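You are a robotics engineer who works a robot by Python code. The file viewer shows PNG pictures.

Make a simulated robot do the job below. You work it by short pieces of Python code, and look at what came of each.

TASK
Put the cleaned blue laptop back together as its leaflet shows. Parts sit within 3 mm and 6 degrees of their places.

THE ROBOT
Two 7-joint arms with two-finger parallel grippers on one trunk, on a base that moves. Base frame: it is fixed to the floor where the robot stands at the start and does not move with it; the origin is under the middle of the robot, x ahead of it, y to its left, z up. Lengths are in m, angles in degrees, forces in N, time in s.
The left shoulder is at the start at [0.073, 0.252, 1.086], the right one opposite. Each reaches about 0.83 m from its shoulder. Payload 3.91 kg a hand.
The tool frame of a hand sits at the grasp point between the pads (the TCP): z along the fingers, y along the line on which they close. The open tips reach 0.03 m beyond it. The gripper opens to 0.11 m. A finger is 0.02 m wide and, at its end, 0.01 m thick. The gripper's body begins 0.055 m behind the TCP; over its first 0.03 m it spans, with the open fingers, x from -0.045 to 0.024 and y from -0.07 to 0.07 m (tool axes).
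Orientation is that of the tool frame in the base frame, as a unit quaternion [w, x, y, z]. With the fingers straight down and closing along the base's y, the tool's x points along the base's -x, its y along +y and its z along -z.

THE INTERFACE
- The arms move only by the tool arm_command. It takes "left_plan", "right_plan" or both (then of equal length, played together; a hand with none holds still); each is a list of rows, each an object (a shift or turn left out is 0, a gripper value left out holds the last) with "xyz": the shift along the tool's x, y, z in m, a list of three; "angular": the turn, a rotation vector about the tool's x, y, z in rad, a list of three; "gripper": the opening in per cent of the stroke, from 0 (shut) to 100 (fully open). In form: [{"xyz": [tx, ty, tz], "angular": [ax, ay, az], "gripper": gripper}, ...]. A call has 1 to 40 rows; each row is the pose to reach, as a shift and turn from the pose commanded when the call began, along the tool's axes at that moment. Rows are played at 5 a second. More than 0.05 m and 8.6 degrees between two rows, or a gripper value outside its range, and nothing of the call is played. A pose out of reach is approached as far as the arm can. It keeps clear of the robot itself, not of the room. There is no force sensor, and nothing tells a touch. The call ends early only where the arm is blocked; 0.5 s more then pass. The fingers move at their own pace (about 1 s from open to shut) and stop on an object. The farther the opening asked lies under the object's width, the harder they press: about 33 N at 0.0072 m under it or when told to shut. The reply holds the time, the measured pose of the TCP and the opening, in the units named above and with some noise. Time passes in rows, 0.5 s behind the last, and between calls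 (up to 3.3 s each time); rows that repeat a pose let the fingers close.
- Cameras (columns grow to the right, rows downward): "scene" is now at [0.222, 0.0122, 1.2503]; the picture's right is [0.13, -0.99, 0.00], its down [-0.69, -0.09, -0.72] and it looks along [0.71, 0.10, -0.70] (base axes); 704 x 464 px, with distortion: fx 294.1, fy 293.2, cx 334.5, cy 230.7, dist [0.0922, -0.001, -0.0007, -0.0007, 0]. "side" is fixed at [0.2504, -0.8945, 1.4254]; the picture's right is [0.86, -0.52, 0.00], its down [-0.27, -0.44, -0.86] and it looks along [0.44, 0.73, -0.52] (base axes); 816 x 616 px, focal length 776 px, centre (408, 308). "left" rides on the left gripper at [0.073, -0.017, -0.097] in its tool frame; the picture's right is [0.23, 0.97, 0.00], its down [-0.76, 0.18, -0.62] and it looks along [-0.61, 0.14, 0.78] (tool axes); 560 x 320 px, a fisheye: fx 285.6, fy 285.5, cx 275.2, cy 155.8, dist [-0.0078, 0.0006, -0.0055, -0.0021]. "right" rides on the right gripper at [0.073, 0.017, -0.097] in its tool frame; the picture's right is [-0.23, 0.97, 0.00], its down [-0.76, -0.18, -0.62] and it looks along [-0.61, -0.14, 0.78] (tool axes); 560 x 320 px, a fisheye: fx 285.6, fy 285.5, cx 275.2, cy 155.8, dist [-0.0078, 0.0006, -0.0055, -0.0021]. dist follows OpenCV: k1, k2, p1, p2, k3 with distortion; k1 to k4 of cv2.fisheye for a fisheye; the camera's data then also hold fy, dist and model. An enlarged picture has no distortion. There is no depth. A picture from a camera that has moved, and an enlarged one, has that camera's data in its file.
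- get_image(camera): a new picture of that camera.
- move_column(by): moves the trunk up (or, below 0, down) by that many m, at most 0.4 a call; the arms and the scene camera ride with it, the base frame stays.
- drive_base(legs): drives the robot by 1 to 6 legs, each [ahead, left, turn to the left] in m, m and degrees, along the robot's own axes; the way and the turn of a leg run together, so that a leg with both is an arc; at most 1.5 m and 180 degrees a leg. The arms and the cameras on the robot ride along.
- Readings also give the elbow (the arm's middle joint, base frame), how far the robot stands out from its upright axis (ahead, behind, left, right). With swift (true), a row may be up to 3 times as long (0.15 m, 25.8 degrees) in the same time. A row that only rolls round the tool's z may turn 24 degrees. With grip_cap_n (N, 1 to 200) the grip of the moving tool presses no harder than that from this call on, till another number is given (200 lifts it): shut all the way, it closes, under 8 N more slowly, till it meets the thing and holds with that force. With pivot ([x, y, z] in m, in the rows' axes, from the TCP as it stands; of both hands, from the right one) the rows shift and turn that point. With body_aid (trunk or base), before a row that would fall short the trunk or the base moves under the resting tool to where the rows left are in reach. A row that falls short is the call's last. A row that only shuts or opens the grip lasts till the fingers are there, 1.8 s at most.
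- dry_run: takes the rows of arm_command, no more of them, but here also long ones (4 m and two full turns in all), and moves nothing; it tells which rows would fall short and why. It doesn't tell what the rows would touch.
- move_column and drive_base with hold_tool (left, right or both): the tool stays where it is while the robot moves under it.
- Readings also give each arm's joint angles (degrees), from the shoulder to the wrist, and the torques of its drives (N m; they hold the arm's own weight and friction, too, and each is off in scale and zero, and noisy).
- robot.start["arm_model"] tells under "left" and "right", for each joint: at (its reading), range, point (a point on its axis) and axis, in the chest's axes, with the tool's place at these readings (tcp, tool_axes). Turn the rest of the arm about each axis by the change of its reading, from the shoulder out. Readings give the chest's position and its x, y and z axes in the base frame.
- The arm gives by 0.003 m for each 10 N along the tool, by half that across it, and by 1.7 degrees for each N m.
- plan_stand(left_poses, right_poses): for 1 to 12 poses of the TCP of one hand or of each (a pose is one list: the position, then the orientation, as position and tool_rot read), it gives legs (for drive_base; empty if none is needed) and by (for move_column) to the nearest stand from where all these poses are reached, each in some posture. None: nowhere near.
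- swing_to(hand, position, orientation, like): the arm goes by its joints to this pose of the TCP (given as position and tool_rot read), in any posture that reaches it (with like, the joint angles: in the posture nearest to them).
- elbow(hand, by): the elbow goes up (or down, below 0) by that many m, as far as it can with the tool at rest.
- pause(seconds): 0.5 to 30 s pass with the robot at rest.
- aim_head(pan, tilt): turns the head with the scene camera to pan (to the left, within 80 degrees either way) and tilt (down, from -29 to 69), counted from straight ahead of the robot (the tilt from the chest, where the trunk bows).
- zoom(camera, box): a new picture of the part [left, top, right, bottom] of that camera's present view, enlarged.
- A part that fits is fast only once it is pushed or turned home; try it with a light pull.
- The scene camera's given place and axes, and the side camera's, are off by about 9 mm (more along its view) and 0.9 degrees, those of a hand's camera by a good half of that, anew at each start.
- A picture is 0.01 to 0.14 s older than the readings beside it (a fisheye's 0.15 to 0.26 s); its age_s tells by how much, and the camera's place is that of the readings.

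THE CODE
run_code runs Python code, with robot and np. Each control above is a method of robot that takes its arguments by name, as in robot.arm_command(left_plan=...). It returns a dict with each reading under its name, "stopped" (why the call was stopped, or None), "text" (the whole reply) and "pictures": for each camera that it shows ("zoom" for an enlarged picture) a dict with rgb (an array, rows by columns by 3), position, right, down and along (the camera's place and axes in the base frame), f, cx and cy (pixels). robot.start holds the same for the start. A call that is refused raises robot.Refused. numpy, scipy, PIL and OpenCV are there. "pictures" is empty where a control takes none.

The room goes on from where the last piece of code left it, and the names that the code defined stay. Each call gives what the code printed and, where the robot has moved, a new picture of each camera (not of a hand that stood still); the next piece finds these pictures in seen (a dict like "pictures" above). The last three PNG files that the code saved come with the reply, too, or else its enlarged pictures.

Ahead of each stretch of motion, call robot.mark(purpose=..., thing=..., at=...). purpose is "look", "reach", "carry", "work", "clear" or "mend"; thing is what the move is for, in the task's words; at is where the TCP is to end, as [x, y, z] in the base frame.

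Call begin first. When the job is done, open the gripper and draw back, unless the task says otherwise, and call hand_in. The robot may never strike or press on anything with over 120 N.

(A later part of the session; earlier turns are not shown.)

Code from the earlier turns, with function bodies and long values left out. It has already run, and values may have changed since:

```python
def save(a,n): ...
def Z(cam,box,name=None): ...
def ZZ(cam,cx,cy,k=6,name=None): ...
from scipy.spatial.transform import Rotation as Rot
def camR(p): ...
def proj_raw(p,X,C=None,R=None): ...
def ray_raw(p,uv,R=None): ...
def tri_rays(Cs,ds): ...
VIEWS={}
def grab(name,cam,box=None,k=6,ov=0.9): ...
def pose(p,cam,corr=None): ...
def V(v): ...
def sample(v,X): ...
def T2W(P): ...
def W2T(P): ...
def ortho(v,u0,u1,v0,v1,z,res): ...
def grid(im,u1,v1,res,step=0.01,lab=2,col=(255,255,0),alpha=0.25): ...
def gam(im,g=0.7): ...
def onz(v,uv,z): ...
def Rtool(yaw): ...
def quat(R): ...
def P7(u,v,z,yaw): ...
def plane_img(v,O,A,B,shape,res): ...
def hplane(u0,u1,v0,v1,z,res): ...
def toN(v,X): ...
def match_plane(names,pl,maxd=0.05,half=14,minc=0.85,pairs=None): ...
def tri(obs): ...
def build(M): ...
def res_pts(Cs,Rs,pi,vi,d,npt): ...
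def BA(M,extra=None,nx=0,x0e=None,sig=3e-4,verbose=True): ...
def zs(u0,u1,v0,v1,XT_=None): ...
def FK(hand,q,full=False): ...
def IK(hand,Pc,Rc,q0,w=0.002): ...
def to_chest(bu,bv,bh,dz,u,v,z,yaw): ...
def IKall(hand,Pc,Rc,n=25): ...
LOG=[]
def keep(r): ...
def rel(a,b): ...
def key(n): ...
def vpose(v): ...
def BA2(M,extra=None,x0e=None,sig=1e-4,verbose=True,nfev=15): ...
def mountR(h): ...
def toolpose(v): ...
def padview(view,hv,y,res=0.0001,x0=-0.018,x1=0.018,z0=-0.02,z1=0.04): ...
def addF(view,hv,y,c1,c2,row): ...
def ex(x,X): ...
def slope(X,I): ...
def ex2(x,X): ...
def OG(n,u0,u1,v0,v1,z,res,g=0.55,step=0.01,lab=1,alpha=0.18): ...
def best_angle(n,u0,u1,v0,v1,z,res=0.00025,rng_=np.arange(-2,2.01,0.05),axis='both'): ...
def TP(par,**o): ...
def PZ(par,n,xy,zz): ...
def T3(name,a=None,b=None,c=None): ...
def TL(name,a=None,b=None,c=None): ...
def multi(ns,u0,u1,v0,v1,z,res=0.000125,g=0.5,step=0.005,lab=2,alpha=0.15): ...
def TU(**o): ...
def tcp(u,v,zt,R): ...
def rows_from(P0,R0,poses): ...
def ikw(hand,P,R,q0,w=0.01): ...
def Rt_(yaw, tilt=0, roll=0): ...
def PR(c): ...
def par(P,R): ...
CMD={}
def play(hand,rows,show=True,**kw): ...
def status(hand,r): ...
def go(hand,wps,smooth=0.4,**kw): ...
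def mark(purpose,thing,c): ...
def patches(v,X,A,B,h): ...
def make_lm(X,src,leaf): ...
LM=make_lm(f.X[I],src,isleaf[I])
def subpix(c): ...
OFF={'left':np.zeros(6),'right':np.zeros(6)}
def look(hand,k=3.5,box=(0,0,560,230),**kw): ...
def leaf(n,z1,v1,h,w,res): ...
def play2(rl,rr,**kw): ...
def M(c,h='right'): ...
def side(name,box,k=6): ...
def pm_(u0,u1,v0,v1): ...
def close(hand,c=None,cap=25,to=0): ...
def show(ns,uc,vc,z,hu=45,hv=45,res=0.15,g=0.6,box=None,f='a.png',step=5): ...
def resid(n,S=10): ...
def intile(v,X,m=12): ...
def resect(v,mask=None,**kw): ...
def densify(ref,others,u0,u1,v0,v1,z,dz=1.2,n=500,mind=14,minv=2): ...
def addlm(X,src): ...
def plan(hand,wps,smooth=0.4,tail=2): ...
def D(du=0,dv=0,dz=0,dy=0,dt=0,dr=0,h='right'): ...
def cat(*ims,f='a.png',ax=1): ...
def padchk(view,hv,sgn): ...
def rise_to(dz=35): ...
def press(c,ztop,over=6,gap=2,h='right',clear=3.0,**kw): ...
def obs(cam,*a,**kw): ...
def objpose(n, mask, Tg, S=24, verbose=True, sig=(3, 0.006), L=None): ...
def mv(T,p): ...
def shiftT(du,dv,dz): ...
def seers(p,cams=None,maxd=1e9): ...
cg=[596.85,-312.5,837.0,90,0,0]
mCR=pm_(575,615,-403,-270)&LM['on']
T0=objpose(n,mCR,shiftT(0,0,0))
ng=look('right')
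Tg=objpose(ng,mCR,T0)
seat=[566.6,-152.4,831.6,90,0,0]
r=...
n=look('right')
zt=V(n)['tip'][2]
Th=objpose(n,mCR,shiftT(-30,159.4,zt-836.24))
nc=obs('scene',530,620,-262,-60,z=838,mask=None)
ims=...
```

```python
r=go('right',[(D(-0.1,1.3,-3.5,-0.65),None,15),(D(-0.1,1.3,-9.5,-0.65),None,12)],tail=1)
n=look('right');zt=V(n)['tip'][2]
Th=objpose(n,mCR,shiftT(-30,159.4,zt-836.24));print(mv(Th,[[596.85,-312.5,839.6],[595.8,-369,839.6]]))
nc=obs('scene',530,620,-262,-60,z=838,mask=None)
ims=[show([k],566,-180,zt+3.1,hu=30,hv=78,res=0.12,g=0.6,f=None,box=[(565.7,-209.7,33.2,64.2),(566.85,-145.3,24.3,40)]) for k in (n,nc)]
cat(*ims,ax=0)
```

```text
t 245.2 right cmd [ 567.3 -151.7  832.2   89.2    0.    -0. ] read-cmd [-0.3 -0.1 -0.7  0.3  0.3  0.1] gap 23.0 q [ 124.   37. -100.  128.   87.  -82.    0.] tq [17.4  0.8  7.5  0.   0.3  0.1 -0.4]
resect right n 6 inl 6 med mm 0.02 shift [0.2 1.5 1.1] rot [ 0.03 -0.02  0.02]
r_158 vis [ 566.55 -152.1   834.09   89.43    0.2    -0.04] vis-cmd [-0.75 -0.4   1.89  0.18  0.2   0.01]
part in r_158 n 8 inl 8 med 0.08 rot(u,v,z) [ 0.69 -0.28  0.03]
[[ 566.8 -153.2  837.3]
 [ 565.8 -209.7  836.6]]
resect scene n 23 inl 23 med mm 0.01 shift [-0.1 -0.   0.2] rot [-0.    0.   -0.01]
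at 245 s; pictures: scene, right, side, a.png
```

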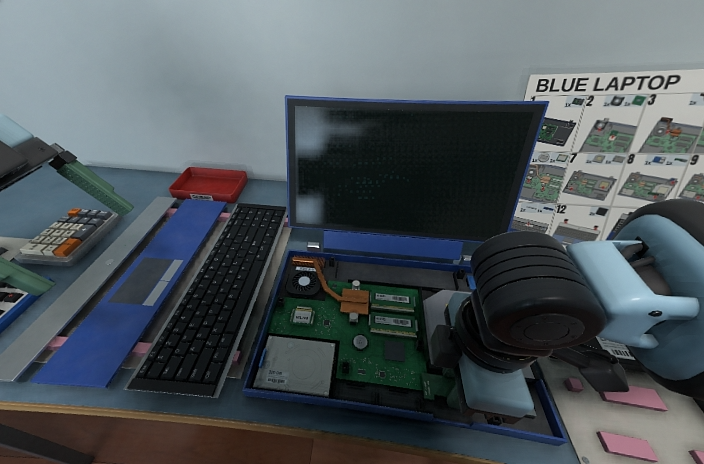

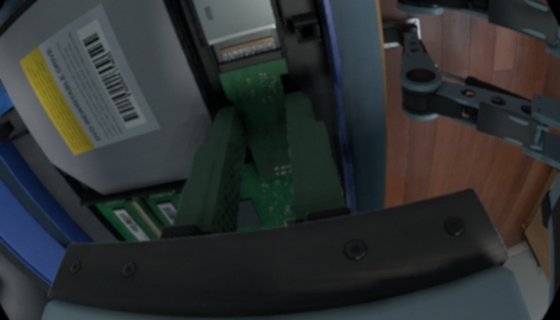

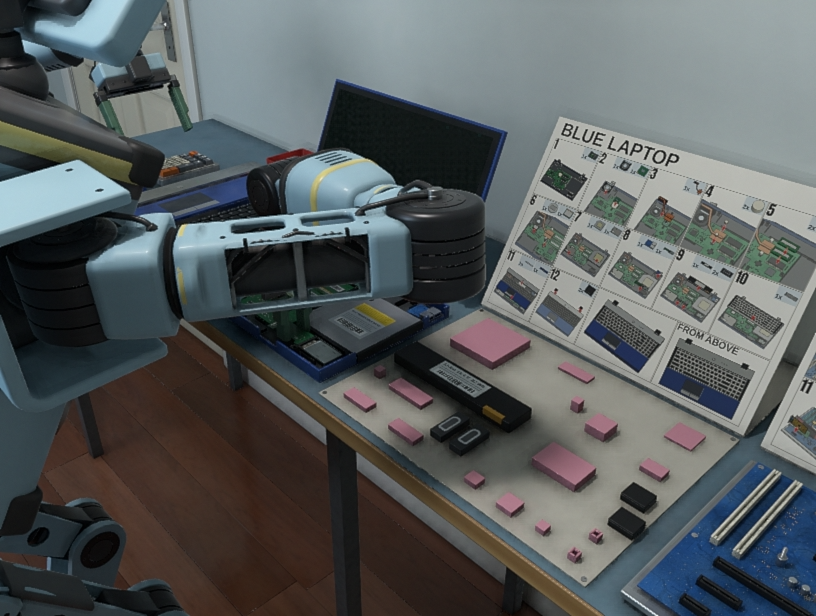

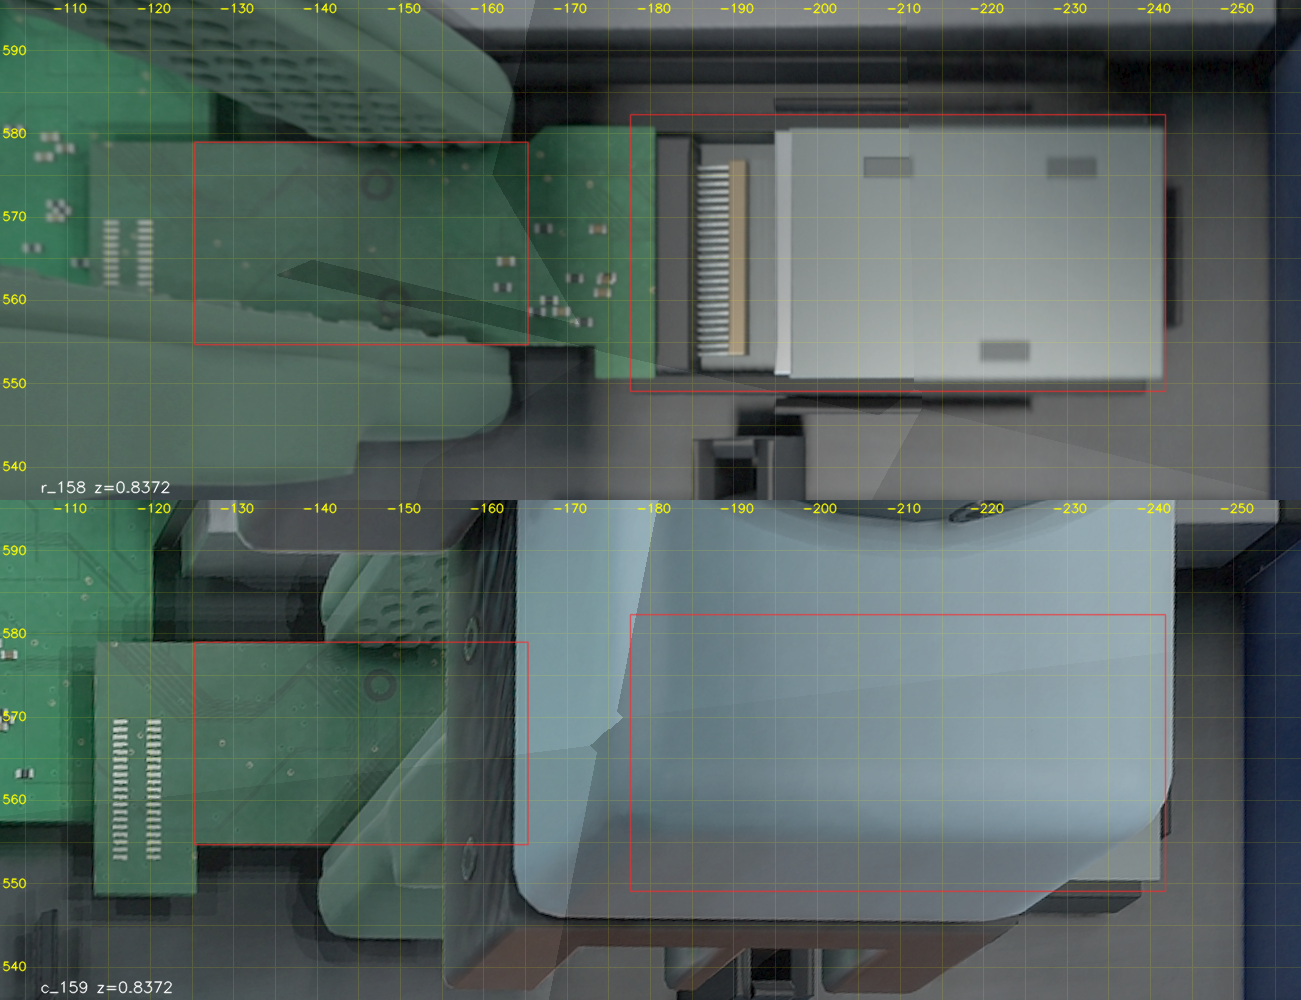

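```python
play('right',np.array([np.r_[CMD['right'],27]]))
n=look('right');Th=objpose(n,mCR,shiftT(-30,159.4,-4.5));print(mv(Th,[[596.85,-312.5,839.6],[595.8,-369,839.6]]))
nc=obs('scene',530,620,-262,-60,z=838,mask=None)
ims=[show([k],566,-180,835,hu=30,hv=78,res=0.12,g=0.6,f=None,box=[(565.7,-209.7,33.2,64.2),(566.85,-145.3,24.3,40)]) for k in (n,nc)]
cat(*ims,ax=0)
```

```text
t 246.4 right cmd [ 567.3 -151.7  832.2   89.2    0.    -0. ] read-cmd [ 0.1  0.2 -1.1  0.1  0.2 -0.3] gap 27.2 q [ 124.   37. -100.  128.   87.  -82.    0.] tq [17.   1.5  7.4  0.3  0.4  0.1 -0.3]
resect right n 7 inl 5 med mm 0.09 shift [-3.2 -0.1  0.7] rot [ 0.    0.08 -0.06]
r_160 vis [ 564.31 -151.31  833.58   89.12    0.05   -0.31] vis-cmd [-2.99  0.39  1.38 -0.13  0.05 -0.26]
part in r_160 n 13 inl 13 med 0.06 rot(u,v,z) [-0.02 -0.01  1.96]
[[ 565.8 -153.6  836.9]
 [ 566.7 -210.1  836.9]]
resect scene n 24 inl 24 med mm 0.05 shift [-2.   0.7  0.2] rot [ 0.07  0.06 -0.25]
at 246 s; pictures: scene, right, side, a.png
```

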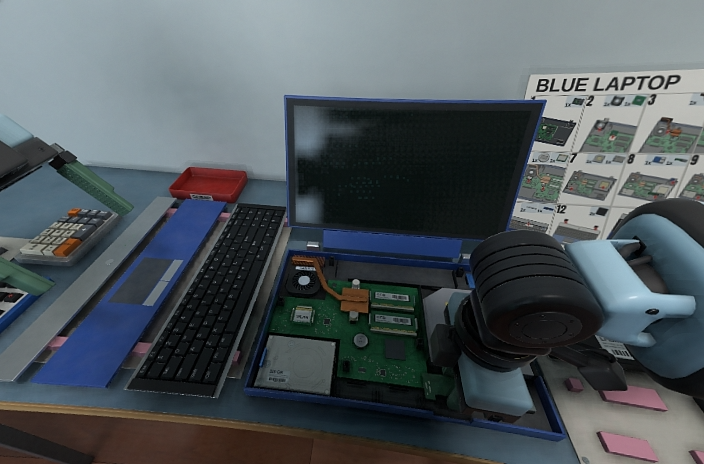

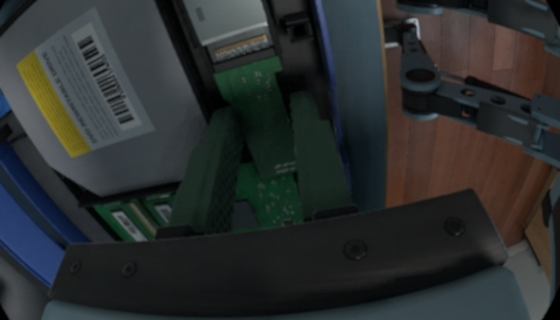

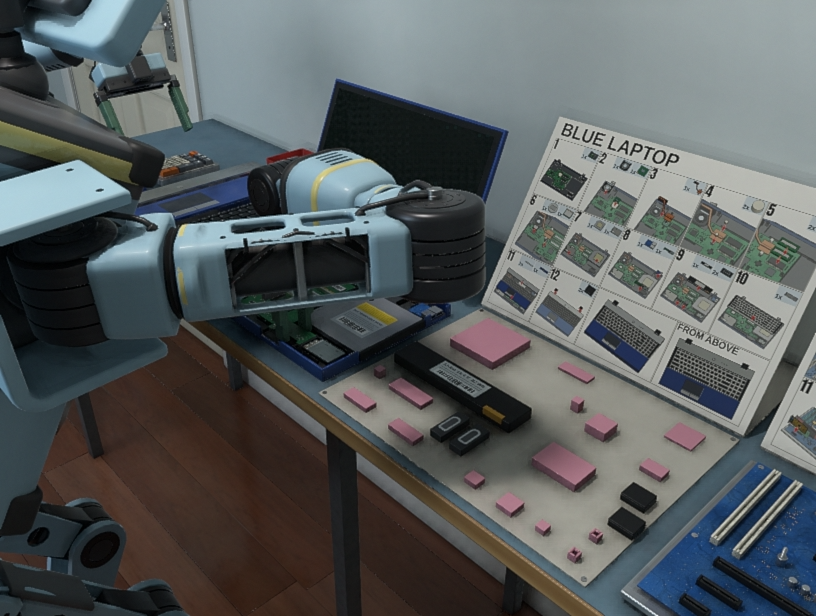

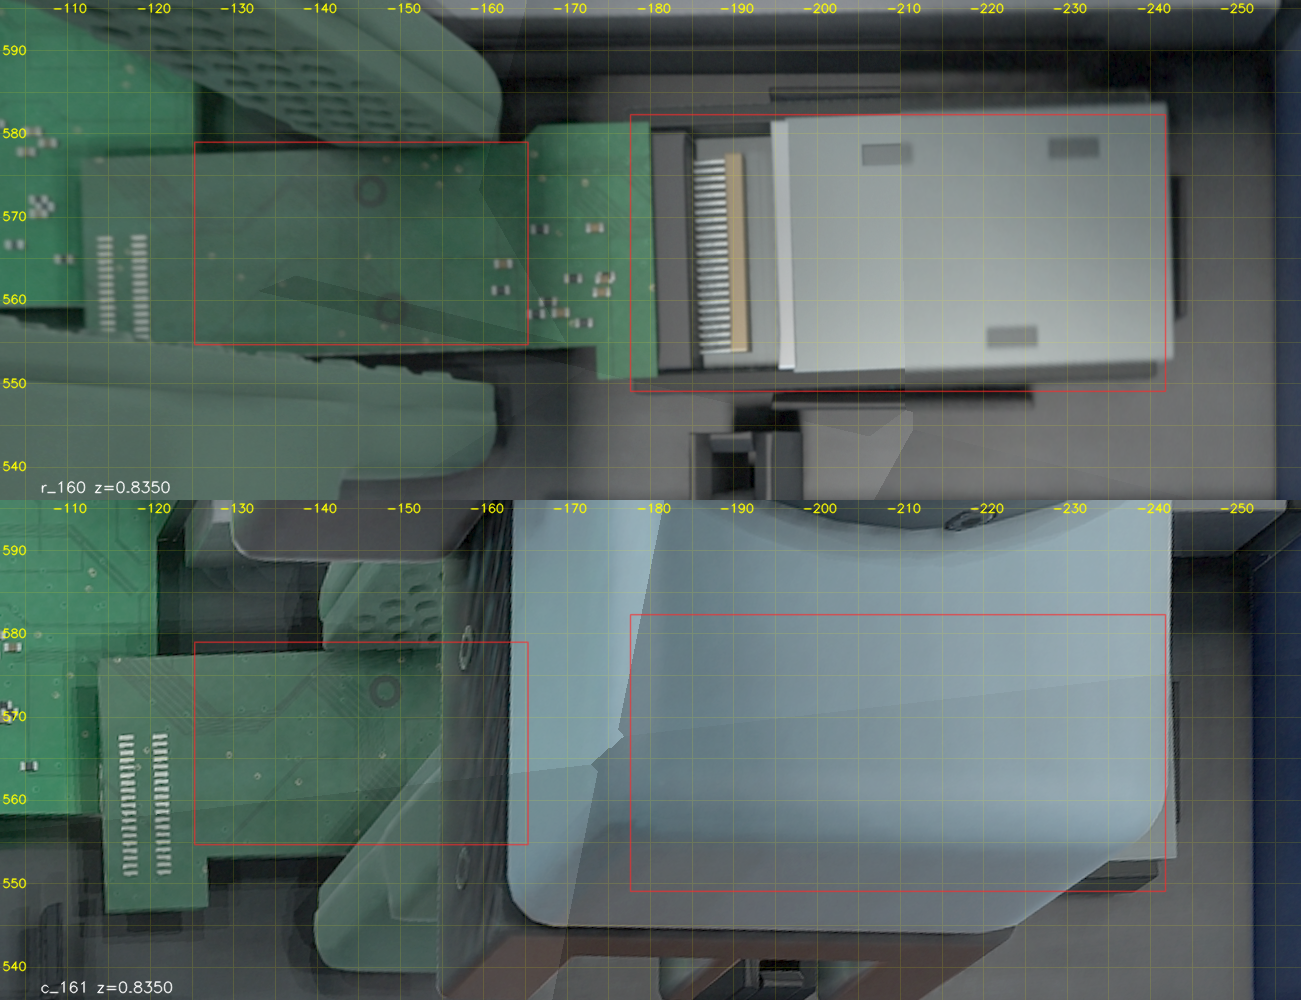

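```python
def xT(): return W2T(LM['X'])*1000
def mLap():
    x=xT();return (x[:,1]<118)&(x[:,1]>-262)&(x[:,0]>525)&(x[:,0]<790+np.maximum(x[:,2]-888,0)*0.419+15)&(x[:,2]>825.8)
x=xT();print(len(x),LM['on'].sum(),(mLap()&LM['on']).sum(),(mLap()&LM['on']&(x[:,2]>860)).sum())
nw=obs('scene',520,900,-420,440,z=840,mask=~mLap())
TL=objpose(nw,mLap()&LM['on'],shiftT(1.5,0,0),sig=(3,0.02))
for p in ([528,115,830],[528,-259.6,830],[771,115,830],[771,-259.6,830],[566,-152,830]): print(p,(mv(TL,p)-p).round(2))
print(np.round(x[mLap()&LM['on']&(x[:,2]>846)],0)[:40])
```

```text
1138 746 186 0
resect scene n 208 inl 191 med mm 0.04 shift [0.  0.1 0.1] rot [-0.    0.   -0.01]
part in c_162 n 148 inl 147 med 0.01 rot(u,v,z) [0.   0.02 0.46]
[528, 115, 830] [ 1.2 -0.9  0. ]
[528, -259.6, 830] [ 4.2 -0.9  0. ]
[771, 115, 830] [ 1.2  1.1 -0.1]
[771, -259.6, 830] [ 4.2  1.1 -0.1]
[566, -152, 830] [ 3.3 -0.6  0. ]
[]
at 246 s; pictures: 1564_zoom.png, 1565_zoom.png, 1566_zoom.png
```

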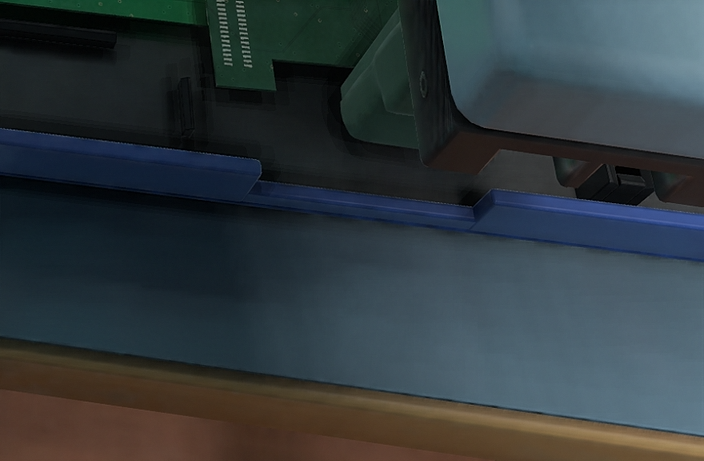

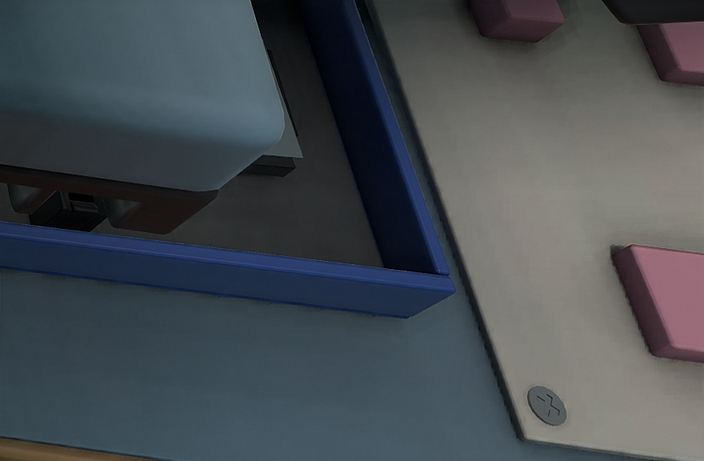

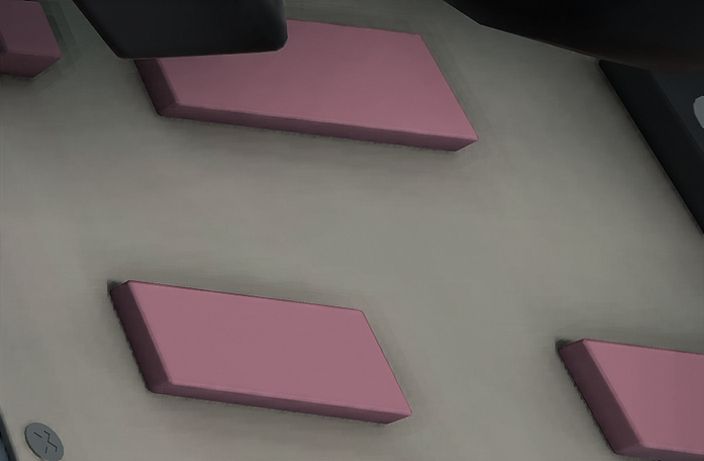

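```python
LAPM=mLap().copy()
TLAP=[np.eye(3),np.zeros(3)]
def applyT(mask,T):
    LM['X'][mask]=LM['X'][mask]@T[0].T+T[1];LM['A'][mask]=LM['A'][mask]@T[0].T;LM['B'][mask]=LM['B'][mask]@T[0].T
def planar(T):
    a=Rot.from_matrix(T[0]).as_rotvec()[2];R=Rot.from_rotvec([0,0,a]).as_matrix();c=T2W([0.65,-0.07,0.831]);c2=T[0]@c+T[1];c2[2]=c[2];return R,c2-R@c
def lapmove(T):
    T=planar(T);applyT(mLap(),T);TLAP[1]=T[0]@TLAP[1]+T[1];TLAP[0]=T[0]@TLAP[0]
def lyaw(): return np.degrees(Rot.from_matrix(TLAP[0]).as_rotvec()[2])
def LW(c):
    c=np.array(list(c)+[0]*(6-len(c)),float);c[:3]=W2T(T2W(c[:3]/1000)@TLAP[0].T+TLAP[1])*1000;c[3]+=lyaw();return c
def WL(c):
    c=np.array(list(c)+[0]*(6-len(c)),float);c[:3]=W2T((T2W(c[:3]/1000)-TLAP[1])@TLAP[0])*1000;c[3]-=lyaw();return c
def LV(n):
    v=V(n);C,R=vpose(v);w=dict(v);w['fix']=(TLAP[0].T@(C-TLAP[1]),TLAP[0].T@R);VIEWS[n+'L']=w;return n+'L'
def mLap():
    x=W2T((LM['X']-TLAP[1])@TLAP[0])*1000;return (x[:,1]<118)&(x[:,1]>-262)&(x[:,0]>525)&(x[:,0]<790+np.maximum(x[:,2]-888,0)*0.419+15)&(x[:,2]>825.8)
print([ (k,LM[k].shape) for k in LM])
lapmove(TL);print(lyaw(),LW([566,-152,830]))
n=look('right');print('tip in laptop frame',WL(V(n)['tip']).round(2))
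Th=objpose(LV(n),mCR,shiftT(-30,159.4,-3));print(mv(Th,[[596.85,-312.5,839.6],[595.8,-369,839.6],[594,-273,839.6]]))
nc=obs('scene',530,700,-262,60,z=838)
ims=[show([LV(k)],568,-180,836.9,hu=32,hv=78,res=0.12,g=0.5,f=None,box=[(565.7,-209.7,33.2,64.2),(566.85,-145.3,24.3,40)]) for k in (n,nc)]
cat(*ims,ax=0)
```

```text
[('X', (1138, 3)), ('A', (1138, 3)), ('B', (1138, 3)), ('P', (1138, 29, 29)), ('on', (1138,))]
0.4607152509810082 [ 569.3355 -152.5855  830.        0.4607    0.        0.    ]
resect right n 9 inl 9 med mm 0.02 shift [-0.3 -0.4  0.5] rot [0.   0.02 0.01]
r_163 vis [ 567.25 -151.58  833.4    89.19    0.05   -0.25] vis-cmd [-0.05  0.12  1.2  -0.06  0.05 -0.2 ]
tip in laptop frame [ 563.92 -150.98  833.4    88.73    0.05   -0.25]
part in r_163L n 13 inl 13 med 0.06 rot(u,v,z) [-0.01  0.01  1.58]
[[ 565.4 -153.3  836.7]
 [ 565.9 -209.8  836.7]
 [ 561.5 -113.9  836.7]]
resect scene n 126 inl 125 med mm 0.01 shift [-0. -0. -0.] rot [ 0.01 -0.01 -0.01]
at 246 s; pictures: a.png
```

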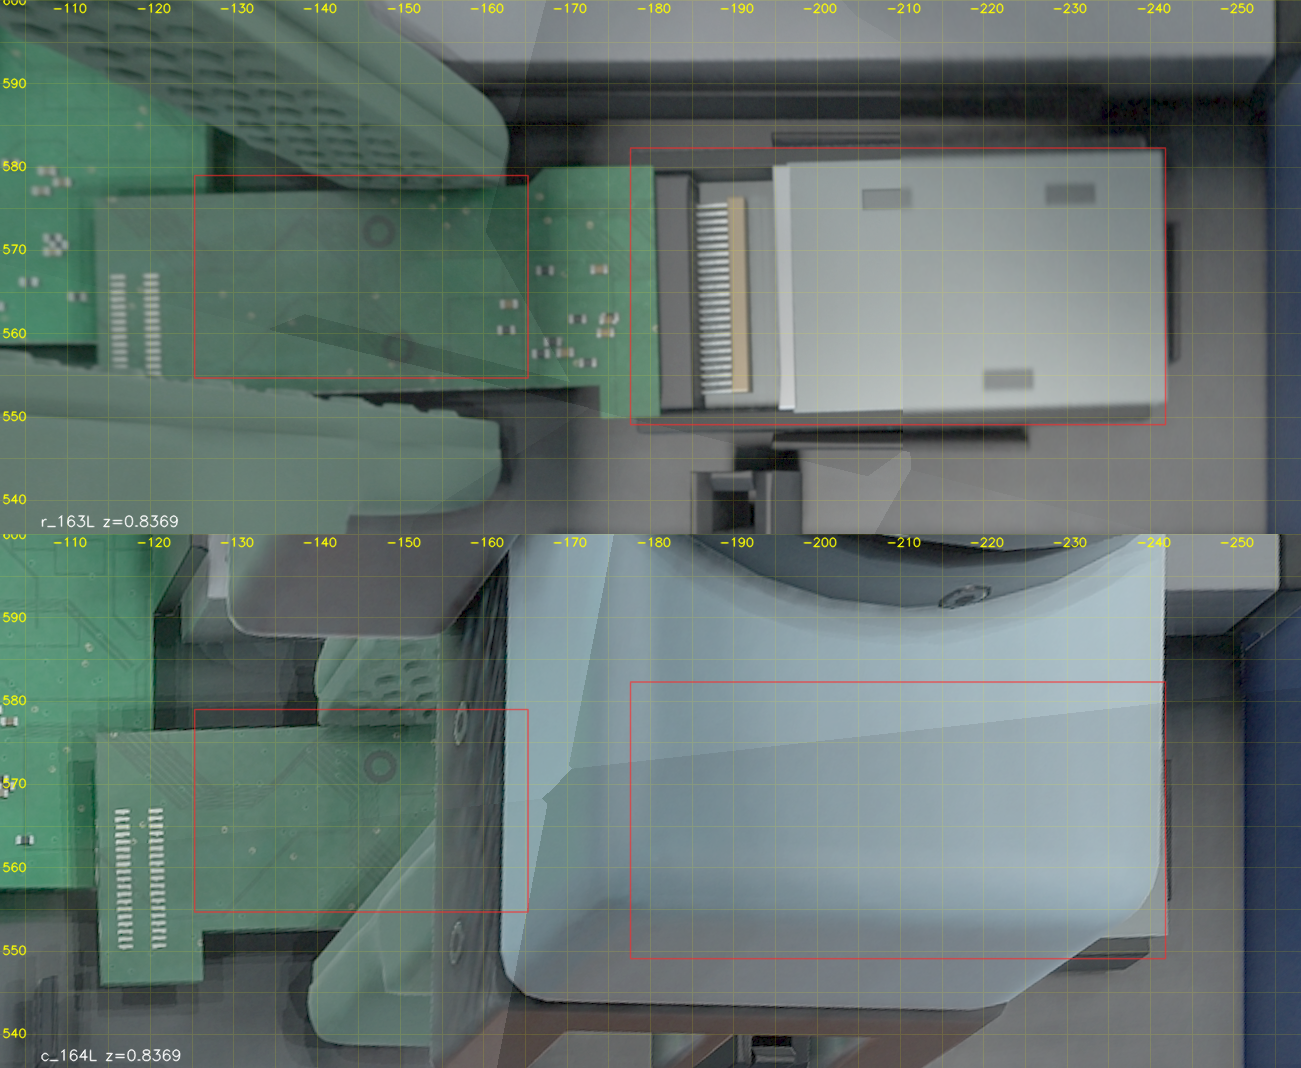

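```python
ns=obs('side',540,690,-520,-280,z=835)
nc=obs('scene',540,690,-520,-280,z=835,res=False)
ims=[show([k],596,-365,831.8,hu=25,hv=45,res=0.12,g=0.7,f=None) for k in (ns,nc)]
cat(*ims,ax=0,f='a.png')
for o in seers([650,-393,842])[:10]: print(o)
print()
for o in seers([745,-84,829])[:14]: print(o)
```

```text
('r_124', 118, [17, 35, 112])
('r_155', 138, [-75, 11, 116])
('r_152', 148, [-72, 8, 129])
('r_154', 148, [-72, 8, 129])
('r_114', 150, [86, 19, 122])
('r_113', 151, [87, 19, 122])
('r_112', 155, [85, 24, 128])
('r_116', 160, [89, 18, 132])
('r_109', 163, [85, 24, 138])
('r_74', 180, [-131, -4, 125])

('r_16', 156, [-88, -3, 129])
('r_21', 156, [-88, -3, 129])
('r_23', 156, [-88, -3, 129])
('r_72', 162, [-75, -64, 129])
('r_13', 163, [-89, -3, 138])
('r_67', 170, [-76, -64, 139])
('r_77', 190, [-118, -63, 136])
('r_54', 191, [-107, 88, 132])
('r_55', 191, [-107, 88, 133])
('r_51', 193, [-107, 88, 135])
('r_48', 195, [-107, 88, 137])
('r_45', 199, [-106, 88, 145])
('r_150', 200, [-78, -141, 120])
('r_149', 201, [-77, -141, 121])
at 246 s; pictures: a.png
```

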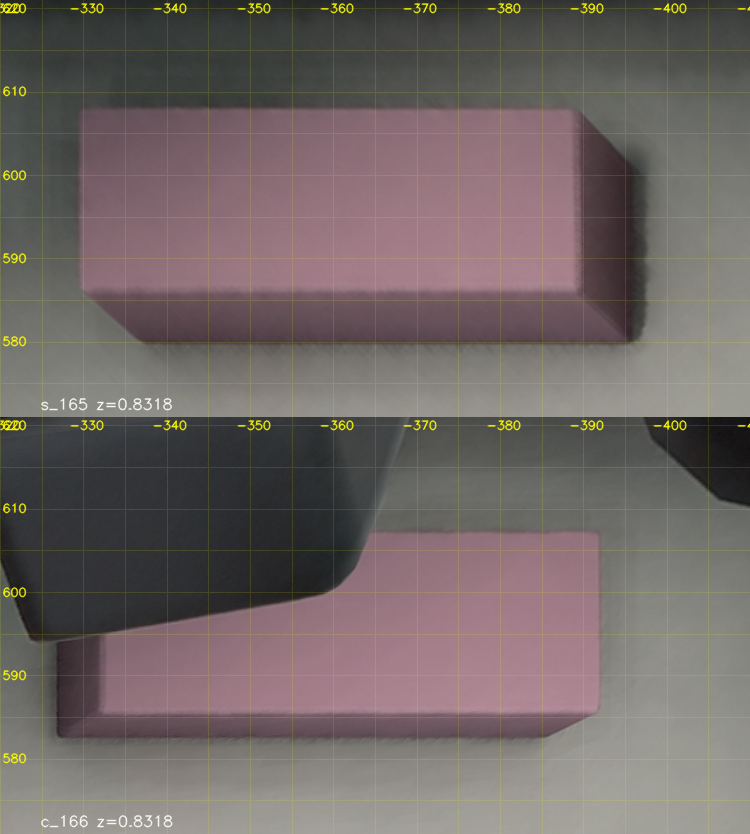

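```python
OFF['right']=np.array([-0.5,0.0,1.6,0.1,0.1,0.0])
p=LW([565.7,-203,836.7,90,0,0]);mark('work','card reader',p)
a=M(p);a[2]+=9;b=M(p);b[2]+=2;c=M(p);c[2]-=2.0;d=M(p);d[2]-=7;d[3]-=1.5
r=go('right',[(D(0.7,0,0.8),None,10),(D(0.9,0,8),None,25),(D(1.3,-12,15),6,50),(a,3,90),(b,3,30),(c,3,12),(d,3,12)],tail=1,grip_cap_n=200)
o=OFF['right'].copy();n=look('right');OFF['right']=o
Th=objpose(LV(n),mCR,shiftT(-30,159.4,-3.5));print(mv(Th,[[596.85,-312.5,839.6],[595.8,-369,839.6],[594,-273,839.6]]) if Th else None)
nc=obs('scene',530,700,-262,60,z=838)
Th=objpose(LV(nc),mCR,shiftT(-30,159.4,-3.5));print(mv(Th,[[596.85,-312.5,839.6],[595.8,-369,839.6],[594,-273,839.6]]) if Th else None)
ims=[show([LV(k)],568,-180,835.3,hu=32,hv=78,res=0.12,g=0.5,f=None,box=[(565.7,-209.7,33.2,64.2),(566.85,-145.3,24.3,40)]) for k in (n,nc)]
cat(*ims,ax=0)
```

```text
t 249.4 right cmd [ 569.9 -203.6  828.1   88.9   -0.1    0. ] read-cmd [ 1.8 20.7  4.8  1.2  3.1  0.5] gap 22.5 q [123.  46. -99. 130.  86. -80.  -7.] tq [ 12.5  14.5  -5.3  -3.1  -0.8 -11.1  -0.1]
too few matches 0
r_167 vis [ 569.64 -183.18  835.3    90.17    2.93    0.33] vis-cmd [-0.3  20.41  7.2   1.31  3.03  0.33]
too few 2
None
too few matches 2
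too few 2
None
at 249 s; pictures: scene, right, left, side, a.png
```

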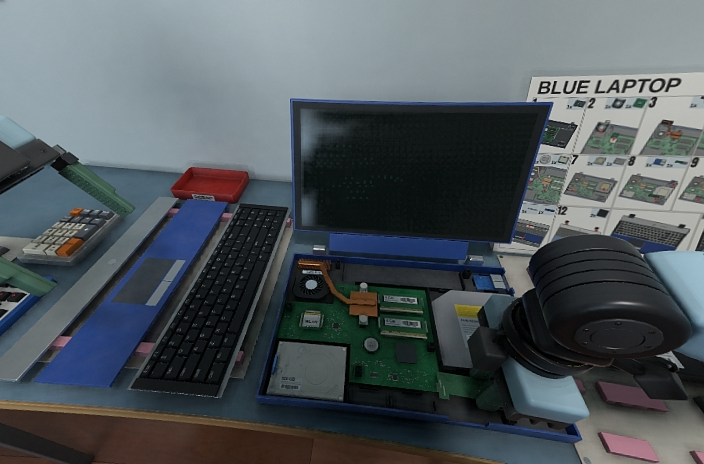

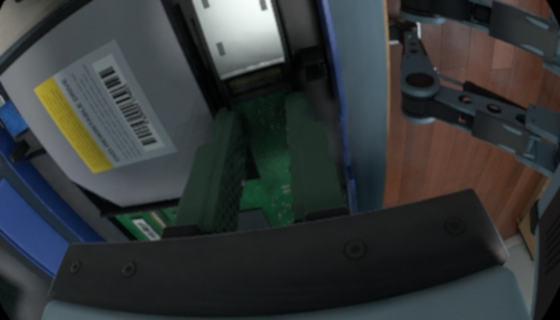

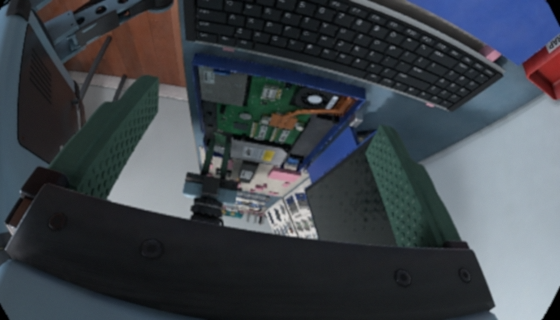

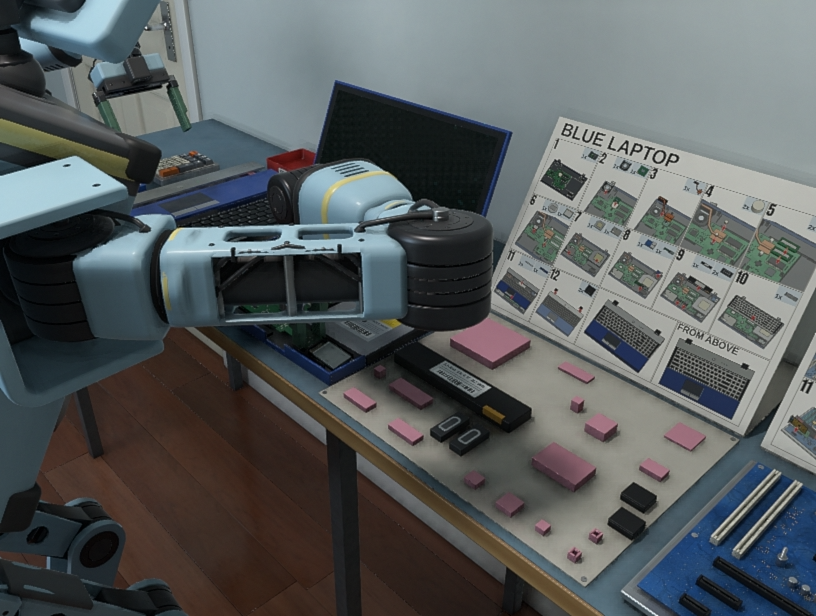

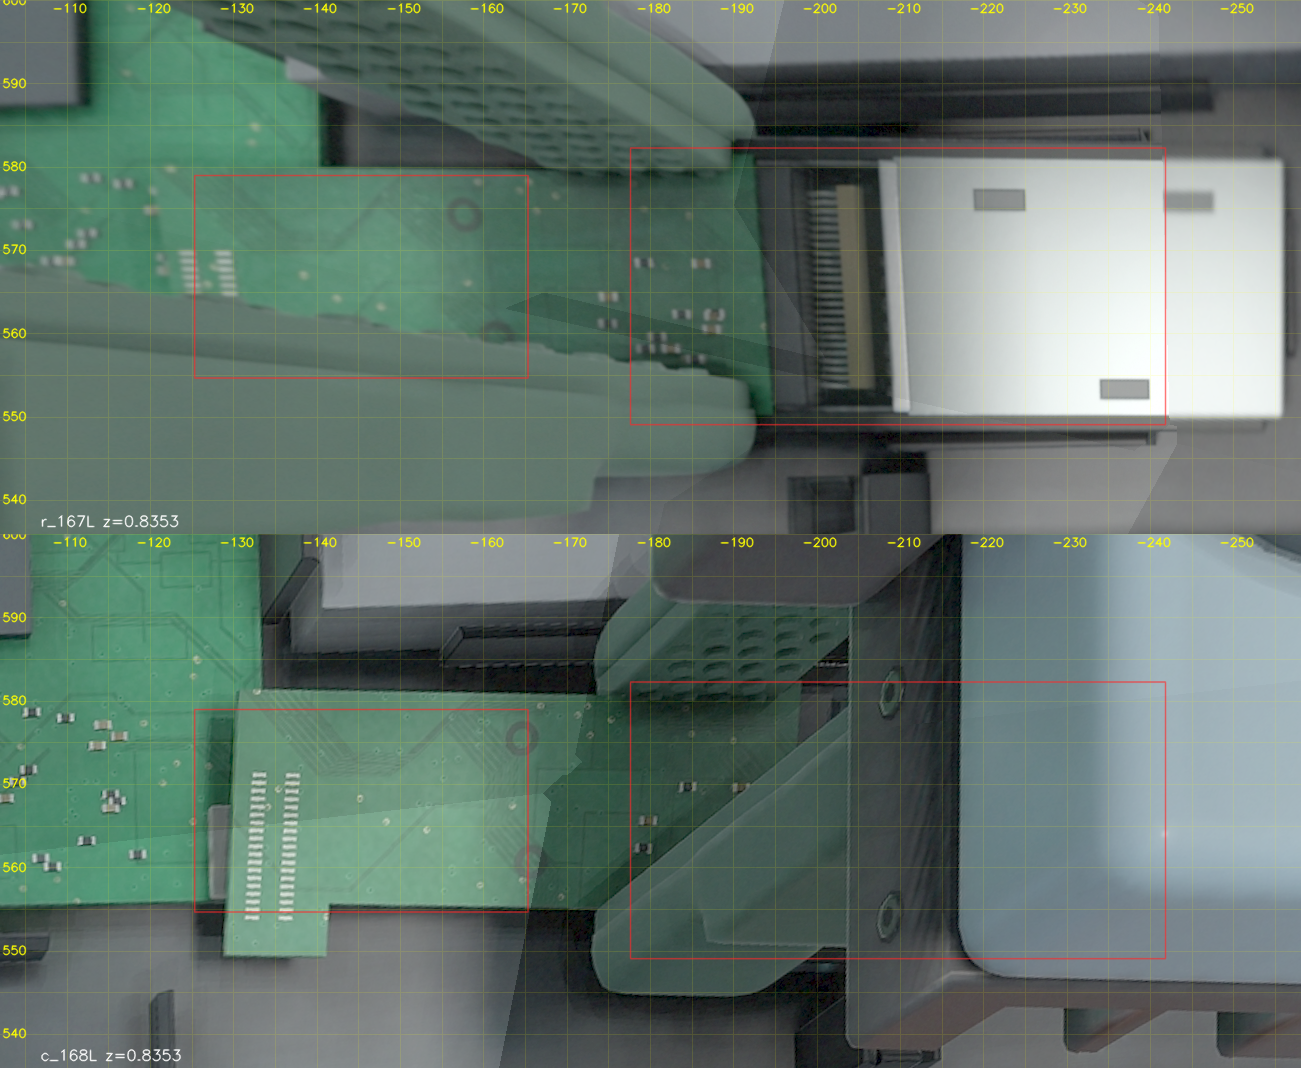

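```python
print(LOG[-1]['text'][:1500])
nw=obs('scene',520,900,-420,440,z=840,mask=~mLap())
TL=objpose(nw,mLap()&LM['on'],shiftT(0,-13,0),sig=(3,0.02),S=30)
for p in ([528,115,830],[528,-259.6,830],[771,115,830],[771,-259.6,830],[566,-152,830]): print(p,(mv(TL,LW(p)[:3])-LW(p)[:3]).round(2))
save(ZZ('side',330,345,8)['rgb'],'a.png');save(ZZ('scene',490,395,4)['rgb'],'b.png');save(ZZ('left',230,170,4)['rgb'],'c.png')
```

```text
time_s: 249.4
left_position: [0.536, 0.4321, 1.0226]
left_tool_rot: [0.217, 0.599, 0.751, -0.174]
left_finger_gap: 0.1098
left_joint angles: [111.6, 77.9, -62.2, 112.7, 121.1, -88.1, -50.1]
left_joint torques: [12.58, 2.03, 9.12, 0.11, 0.41, 0.18, -0.15]
left_elbow: [0.2343, 0.614, 1.0862]
right_position: [0.5979, -0.0558, 0.8616]
right_tool_rot: [-0.02, 0.78, -0.625, -0.018]
right_finger_gap: 0.0225
right_joint angles: [123.0, 46.4, -99.4, 130.3, 86.1, -79.8, -6.8]
right_joint torques: [12.46, 14.53, -5.28, -3.13, -0.76, -11.09, -0.11]
right_elbow: [0.6001, -0.3761, 1.0931]
right joints allow a turn about the tool's z of: [180.0, -160.0]
trunk travel left (down, up): [-0.351, 0.163]
robot x, y, heading: [0.1873, 0.0202, 11.9]
stands out: [0.496, 0.306, 0.647, 0.536]
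chest position: [0.2396, 0.035, 1.0963]
chest axes: [[0.842, 0.1747, -0.5105], [-0.2056, 0.9786, -0.0042], [0.4988, 0.1085, 0.8599]]
head pan, tilt: [7.7, 44.3]
resect scene n 210 inl 195 med mm 0.04 shift [-0.2  0.1  0.1] rot [-0.   -0.01 -0.01]
part in c_169 n 149 inl 148 med 0.02 rot(u,v,z) [0.   0.03 1.3 ]
[528, 115, 830] [ -7.29 -14.3    0.  ]
[528, -259.6, 830] [  1.2  -14.11   0.  ]
[771, 115, 830] [-7.38 -8.75 -0.1 ]
[771, -259.6, 830] [ 1.11 -8.57 -0.1 ]
[566, -152, 830] [ -1.24 -13.31   0.  ]
at 249 s; pictures: a.png, b.png, c.png
```

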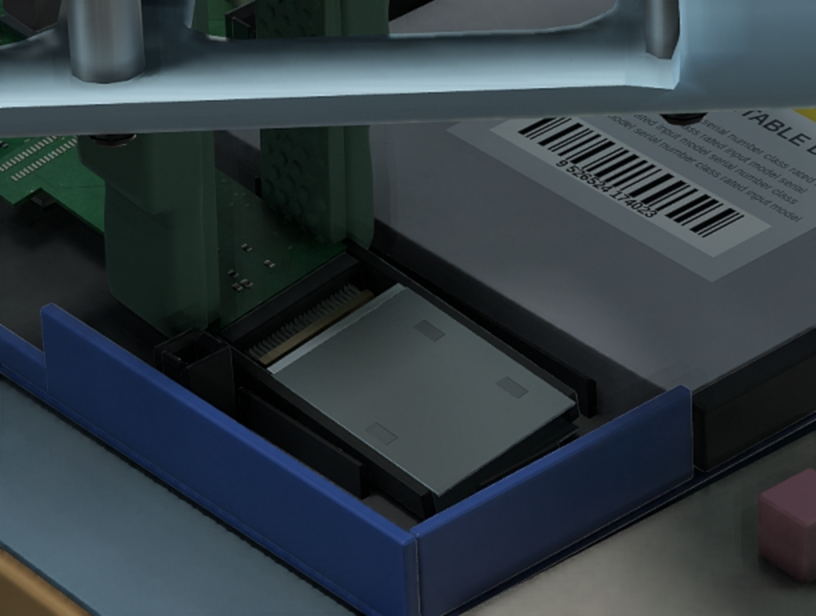

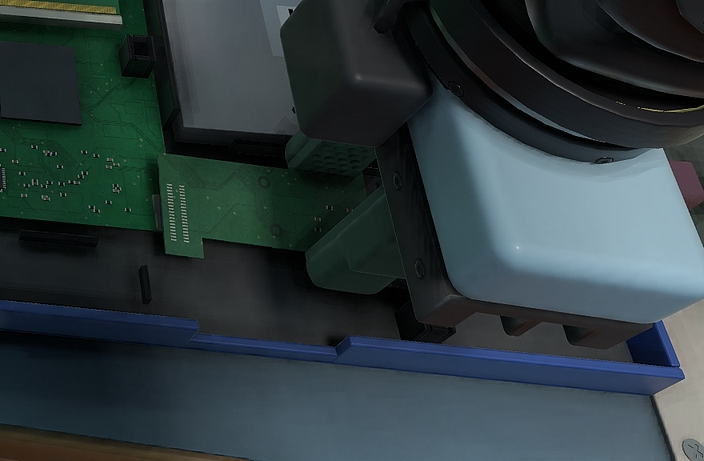

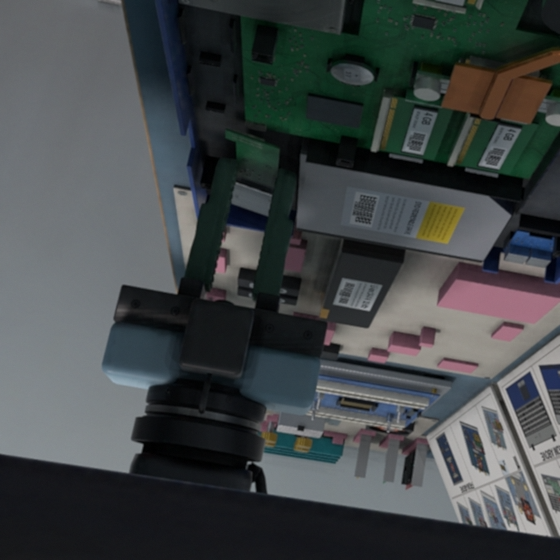

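```python
lapmove(TL);print(lyaw())
t=[569.8,-181.5,836.3,90.6,0,0];mark('mend','card reader',t)
r=go('right',[(M(t),None,25)],tail=1)
n=look('right');print(WL(V(n)['tip']).round(2))
nw=obs('scene',520,900,-420,440,z=840,mask=~mLap())
TL=objpose(nw,mLap()&LM['on'],shiftT(0,0,0),sig=(3,0.02),S=30)
for p in ([528,115,830],[528,-259.6,830],[771,-259.6,830]): print(p,(mv(TL,LW(p)[:3])-LW(p)[:3]).round(2))
lapmove(TL);n=look('right');print(WL(V(n)['tip']).round(2))
for k in (n,nw):
    Th=objpose(LV(k),mCR,shiftT(-30,159.4,0),S=36,sig=(8,0.01));print(mv(Th,[[596.85,-312.5,839.6],[595.8,-369,839.6],[594,-273,839.6]]) if Th else None)
ims=[show([LV(k)],568,-180,839,hu=32,hv=78,res=0.12,g=0.5,f=None,box=[(565.7,-209.7,33.2,64.2),(566.85,-145.3,24.3,40)]) for k in (n,nw)]
cat(*ims,ax=0);save(ZZ('side',330,345,8)['rgb'],'b.png')
```

```text
1.7609658251495905
t 251.3 right cmd [ 570.3 -181.5  834.7   90.5   -0.1    0. ] read-cmd [-0.7 -0.7 -1.   0.  -0.3  0. ] gap 22.5 q [ 123.   43. -100.  129.   87.  -83.   -5.] tq [16.4  0.9  7.3 -0.2  0.2  0.2 -0.4]
too few matches 0
r_170 vis [ 569.6  -181.63  835.4    90.52   -0.31   -0.02] vis-cmd [-0.7  -0.13  0.7   0.02 -0.21 -0.02]
[ 567.06 -167.79  835.4    88.76   -0.31   -0.02]
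resect scene n 209 inl 194 med mm 0.04 shift [-0.1  0.2  0.1] rot [-0.01 -0.01 -0.01]
part in c_171 n 147 inl 146 med 0.01 rot(u,v,z) [-0.    0.   -0.01]
[528, 115, 830] [0.03 0.07 0.  ]
[528, -259.6, 830] [-0.08 -0.01  0.  ]
[771, -259.6, 830] [-0.06  0.02  0.  ]
too few matches 0
r_172 vis [ 569.6  -181.63  835.4    90.52   -0.31   -0.02] vis-cmd [-0.7  -0.13  0.7   0.02 -0.21 -0.02]
[ 567.08 -167.82  835.4    88.77   -0.31   -0.02]
part in r_172L n 8 inl 8 med 0.04 rot(u,v,z) [ -0.67 -10.1   -0.95]
[[ 567.5 -152.6  837.8]
 [ 565.5 -209.   838.2]
 [ 565.4 -113.   836.9]]
too few 3
None
at 251 s; pictures: scene, right, left, side, a.png, b.png
```

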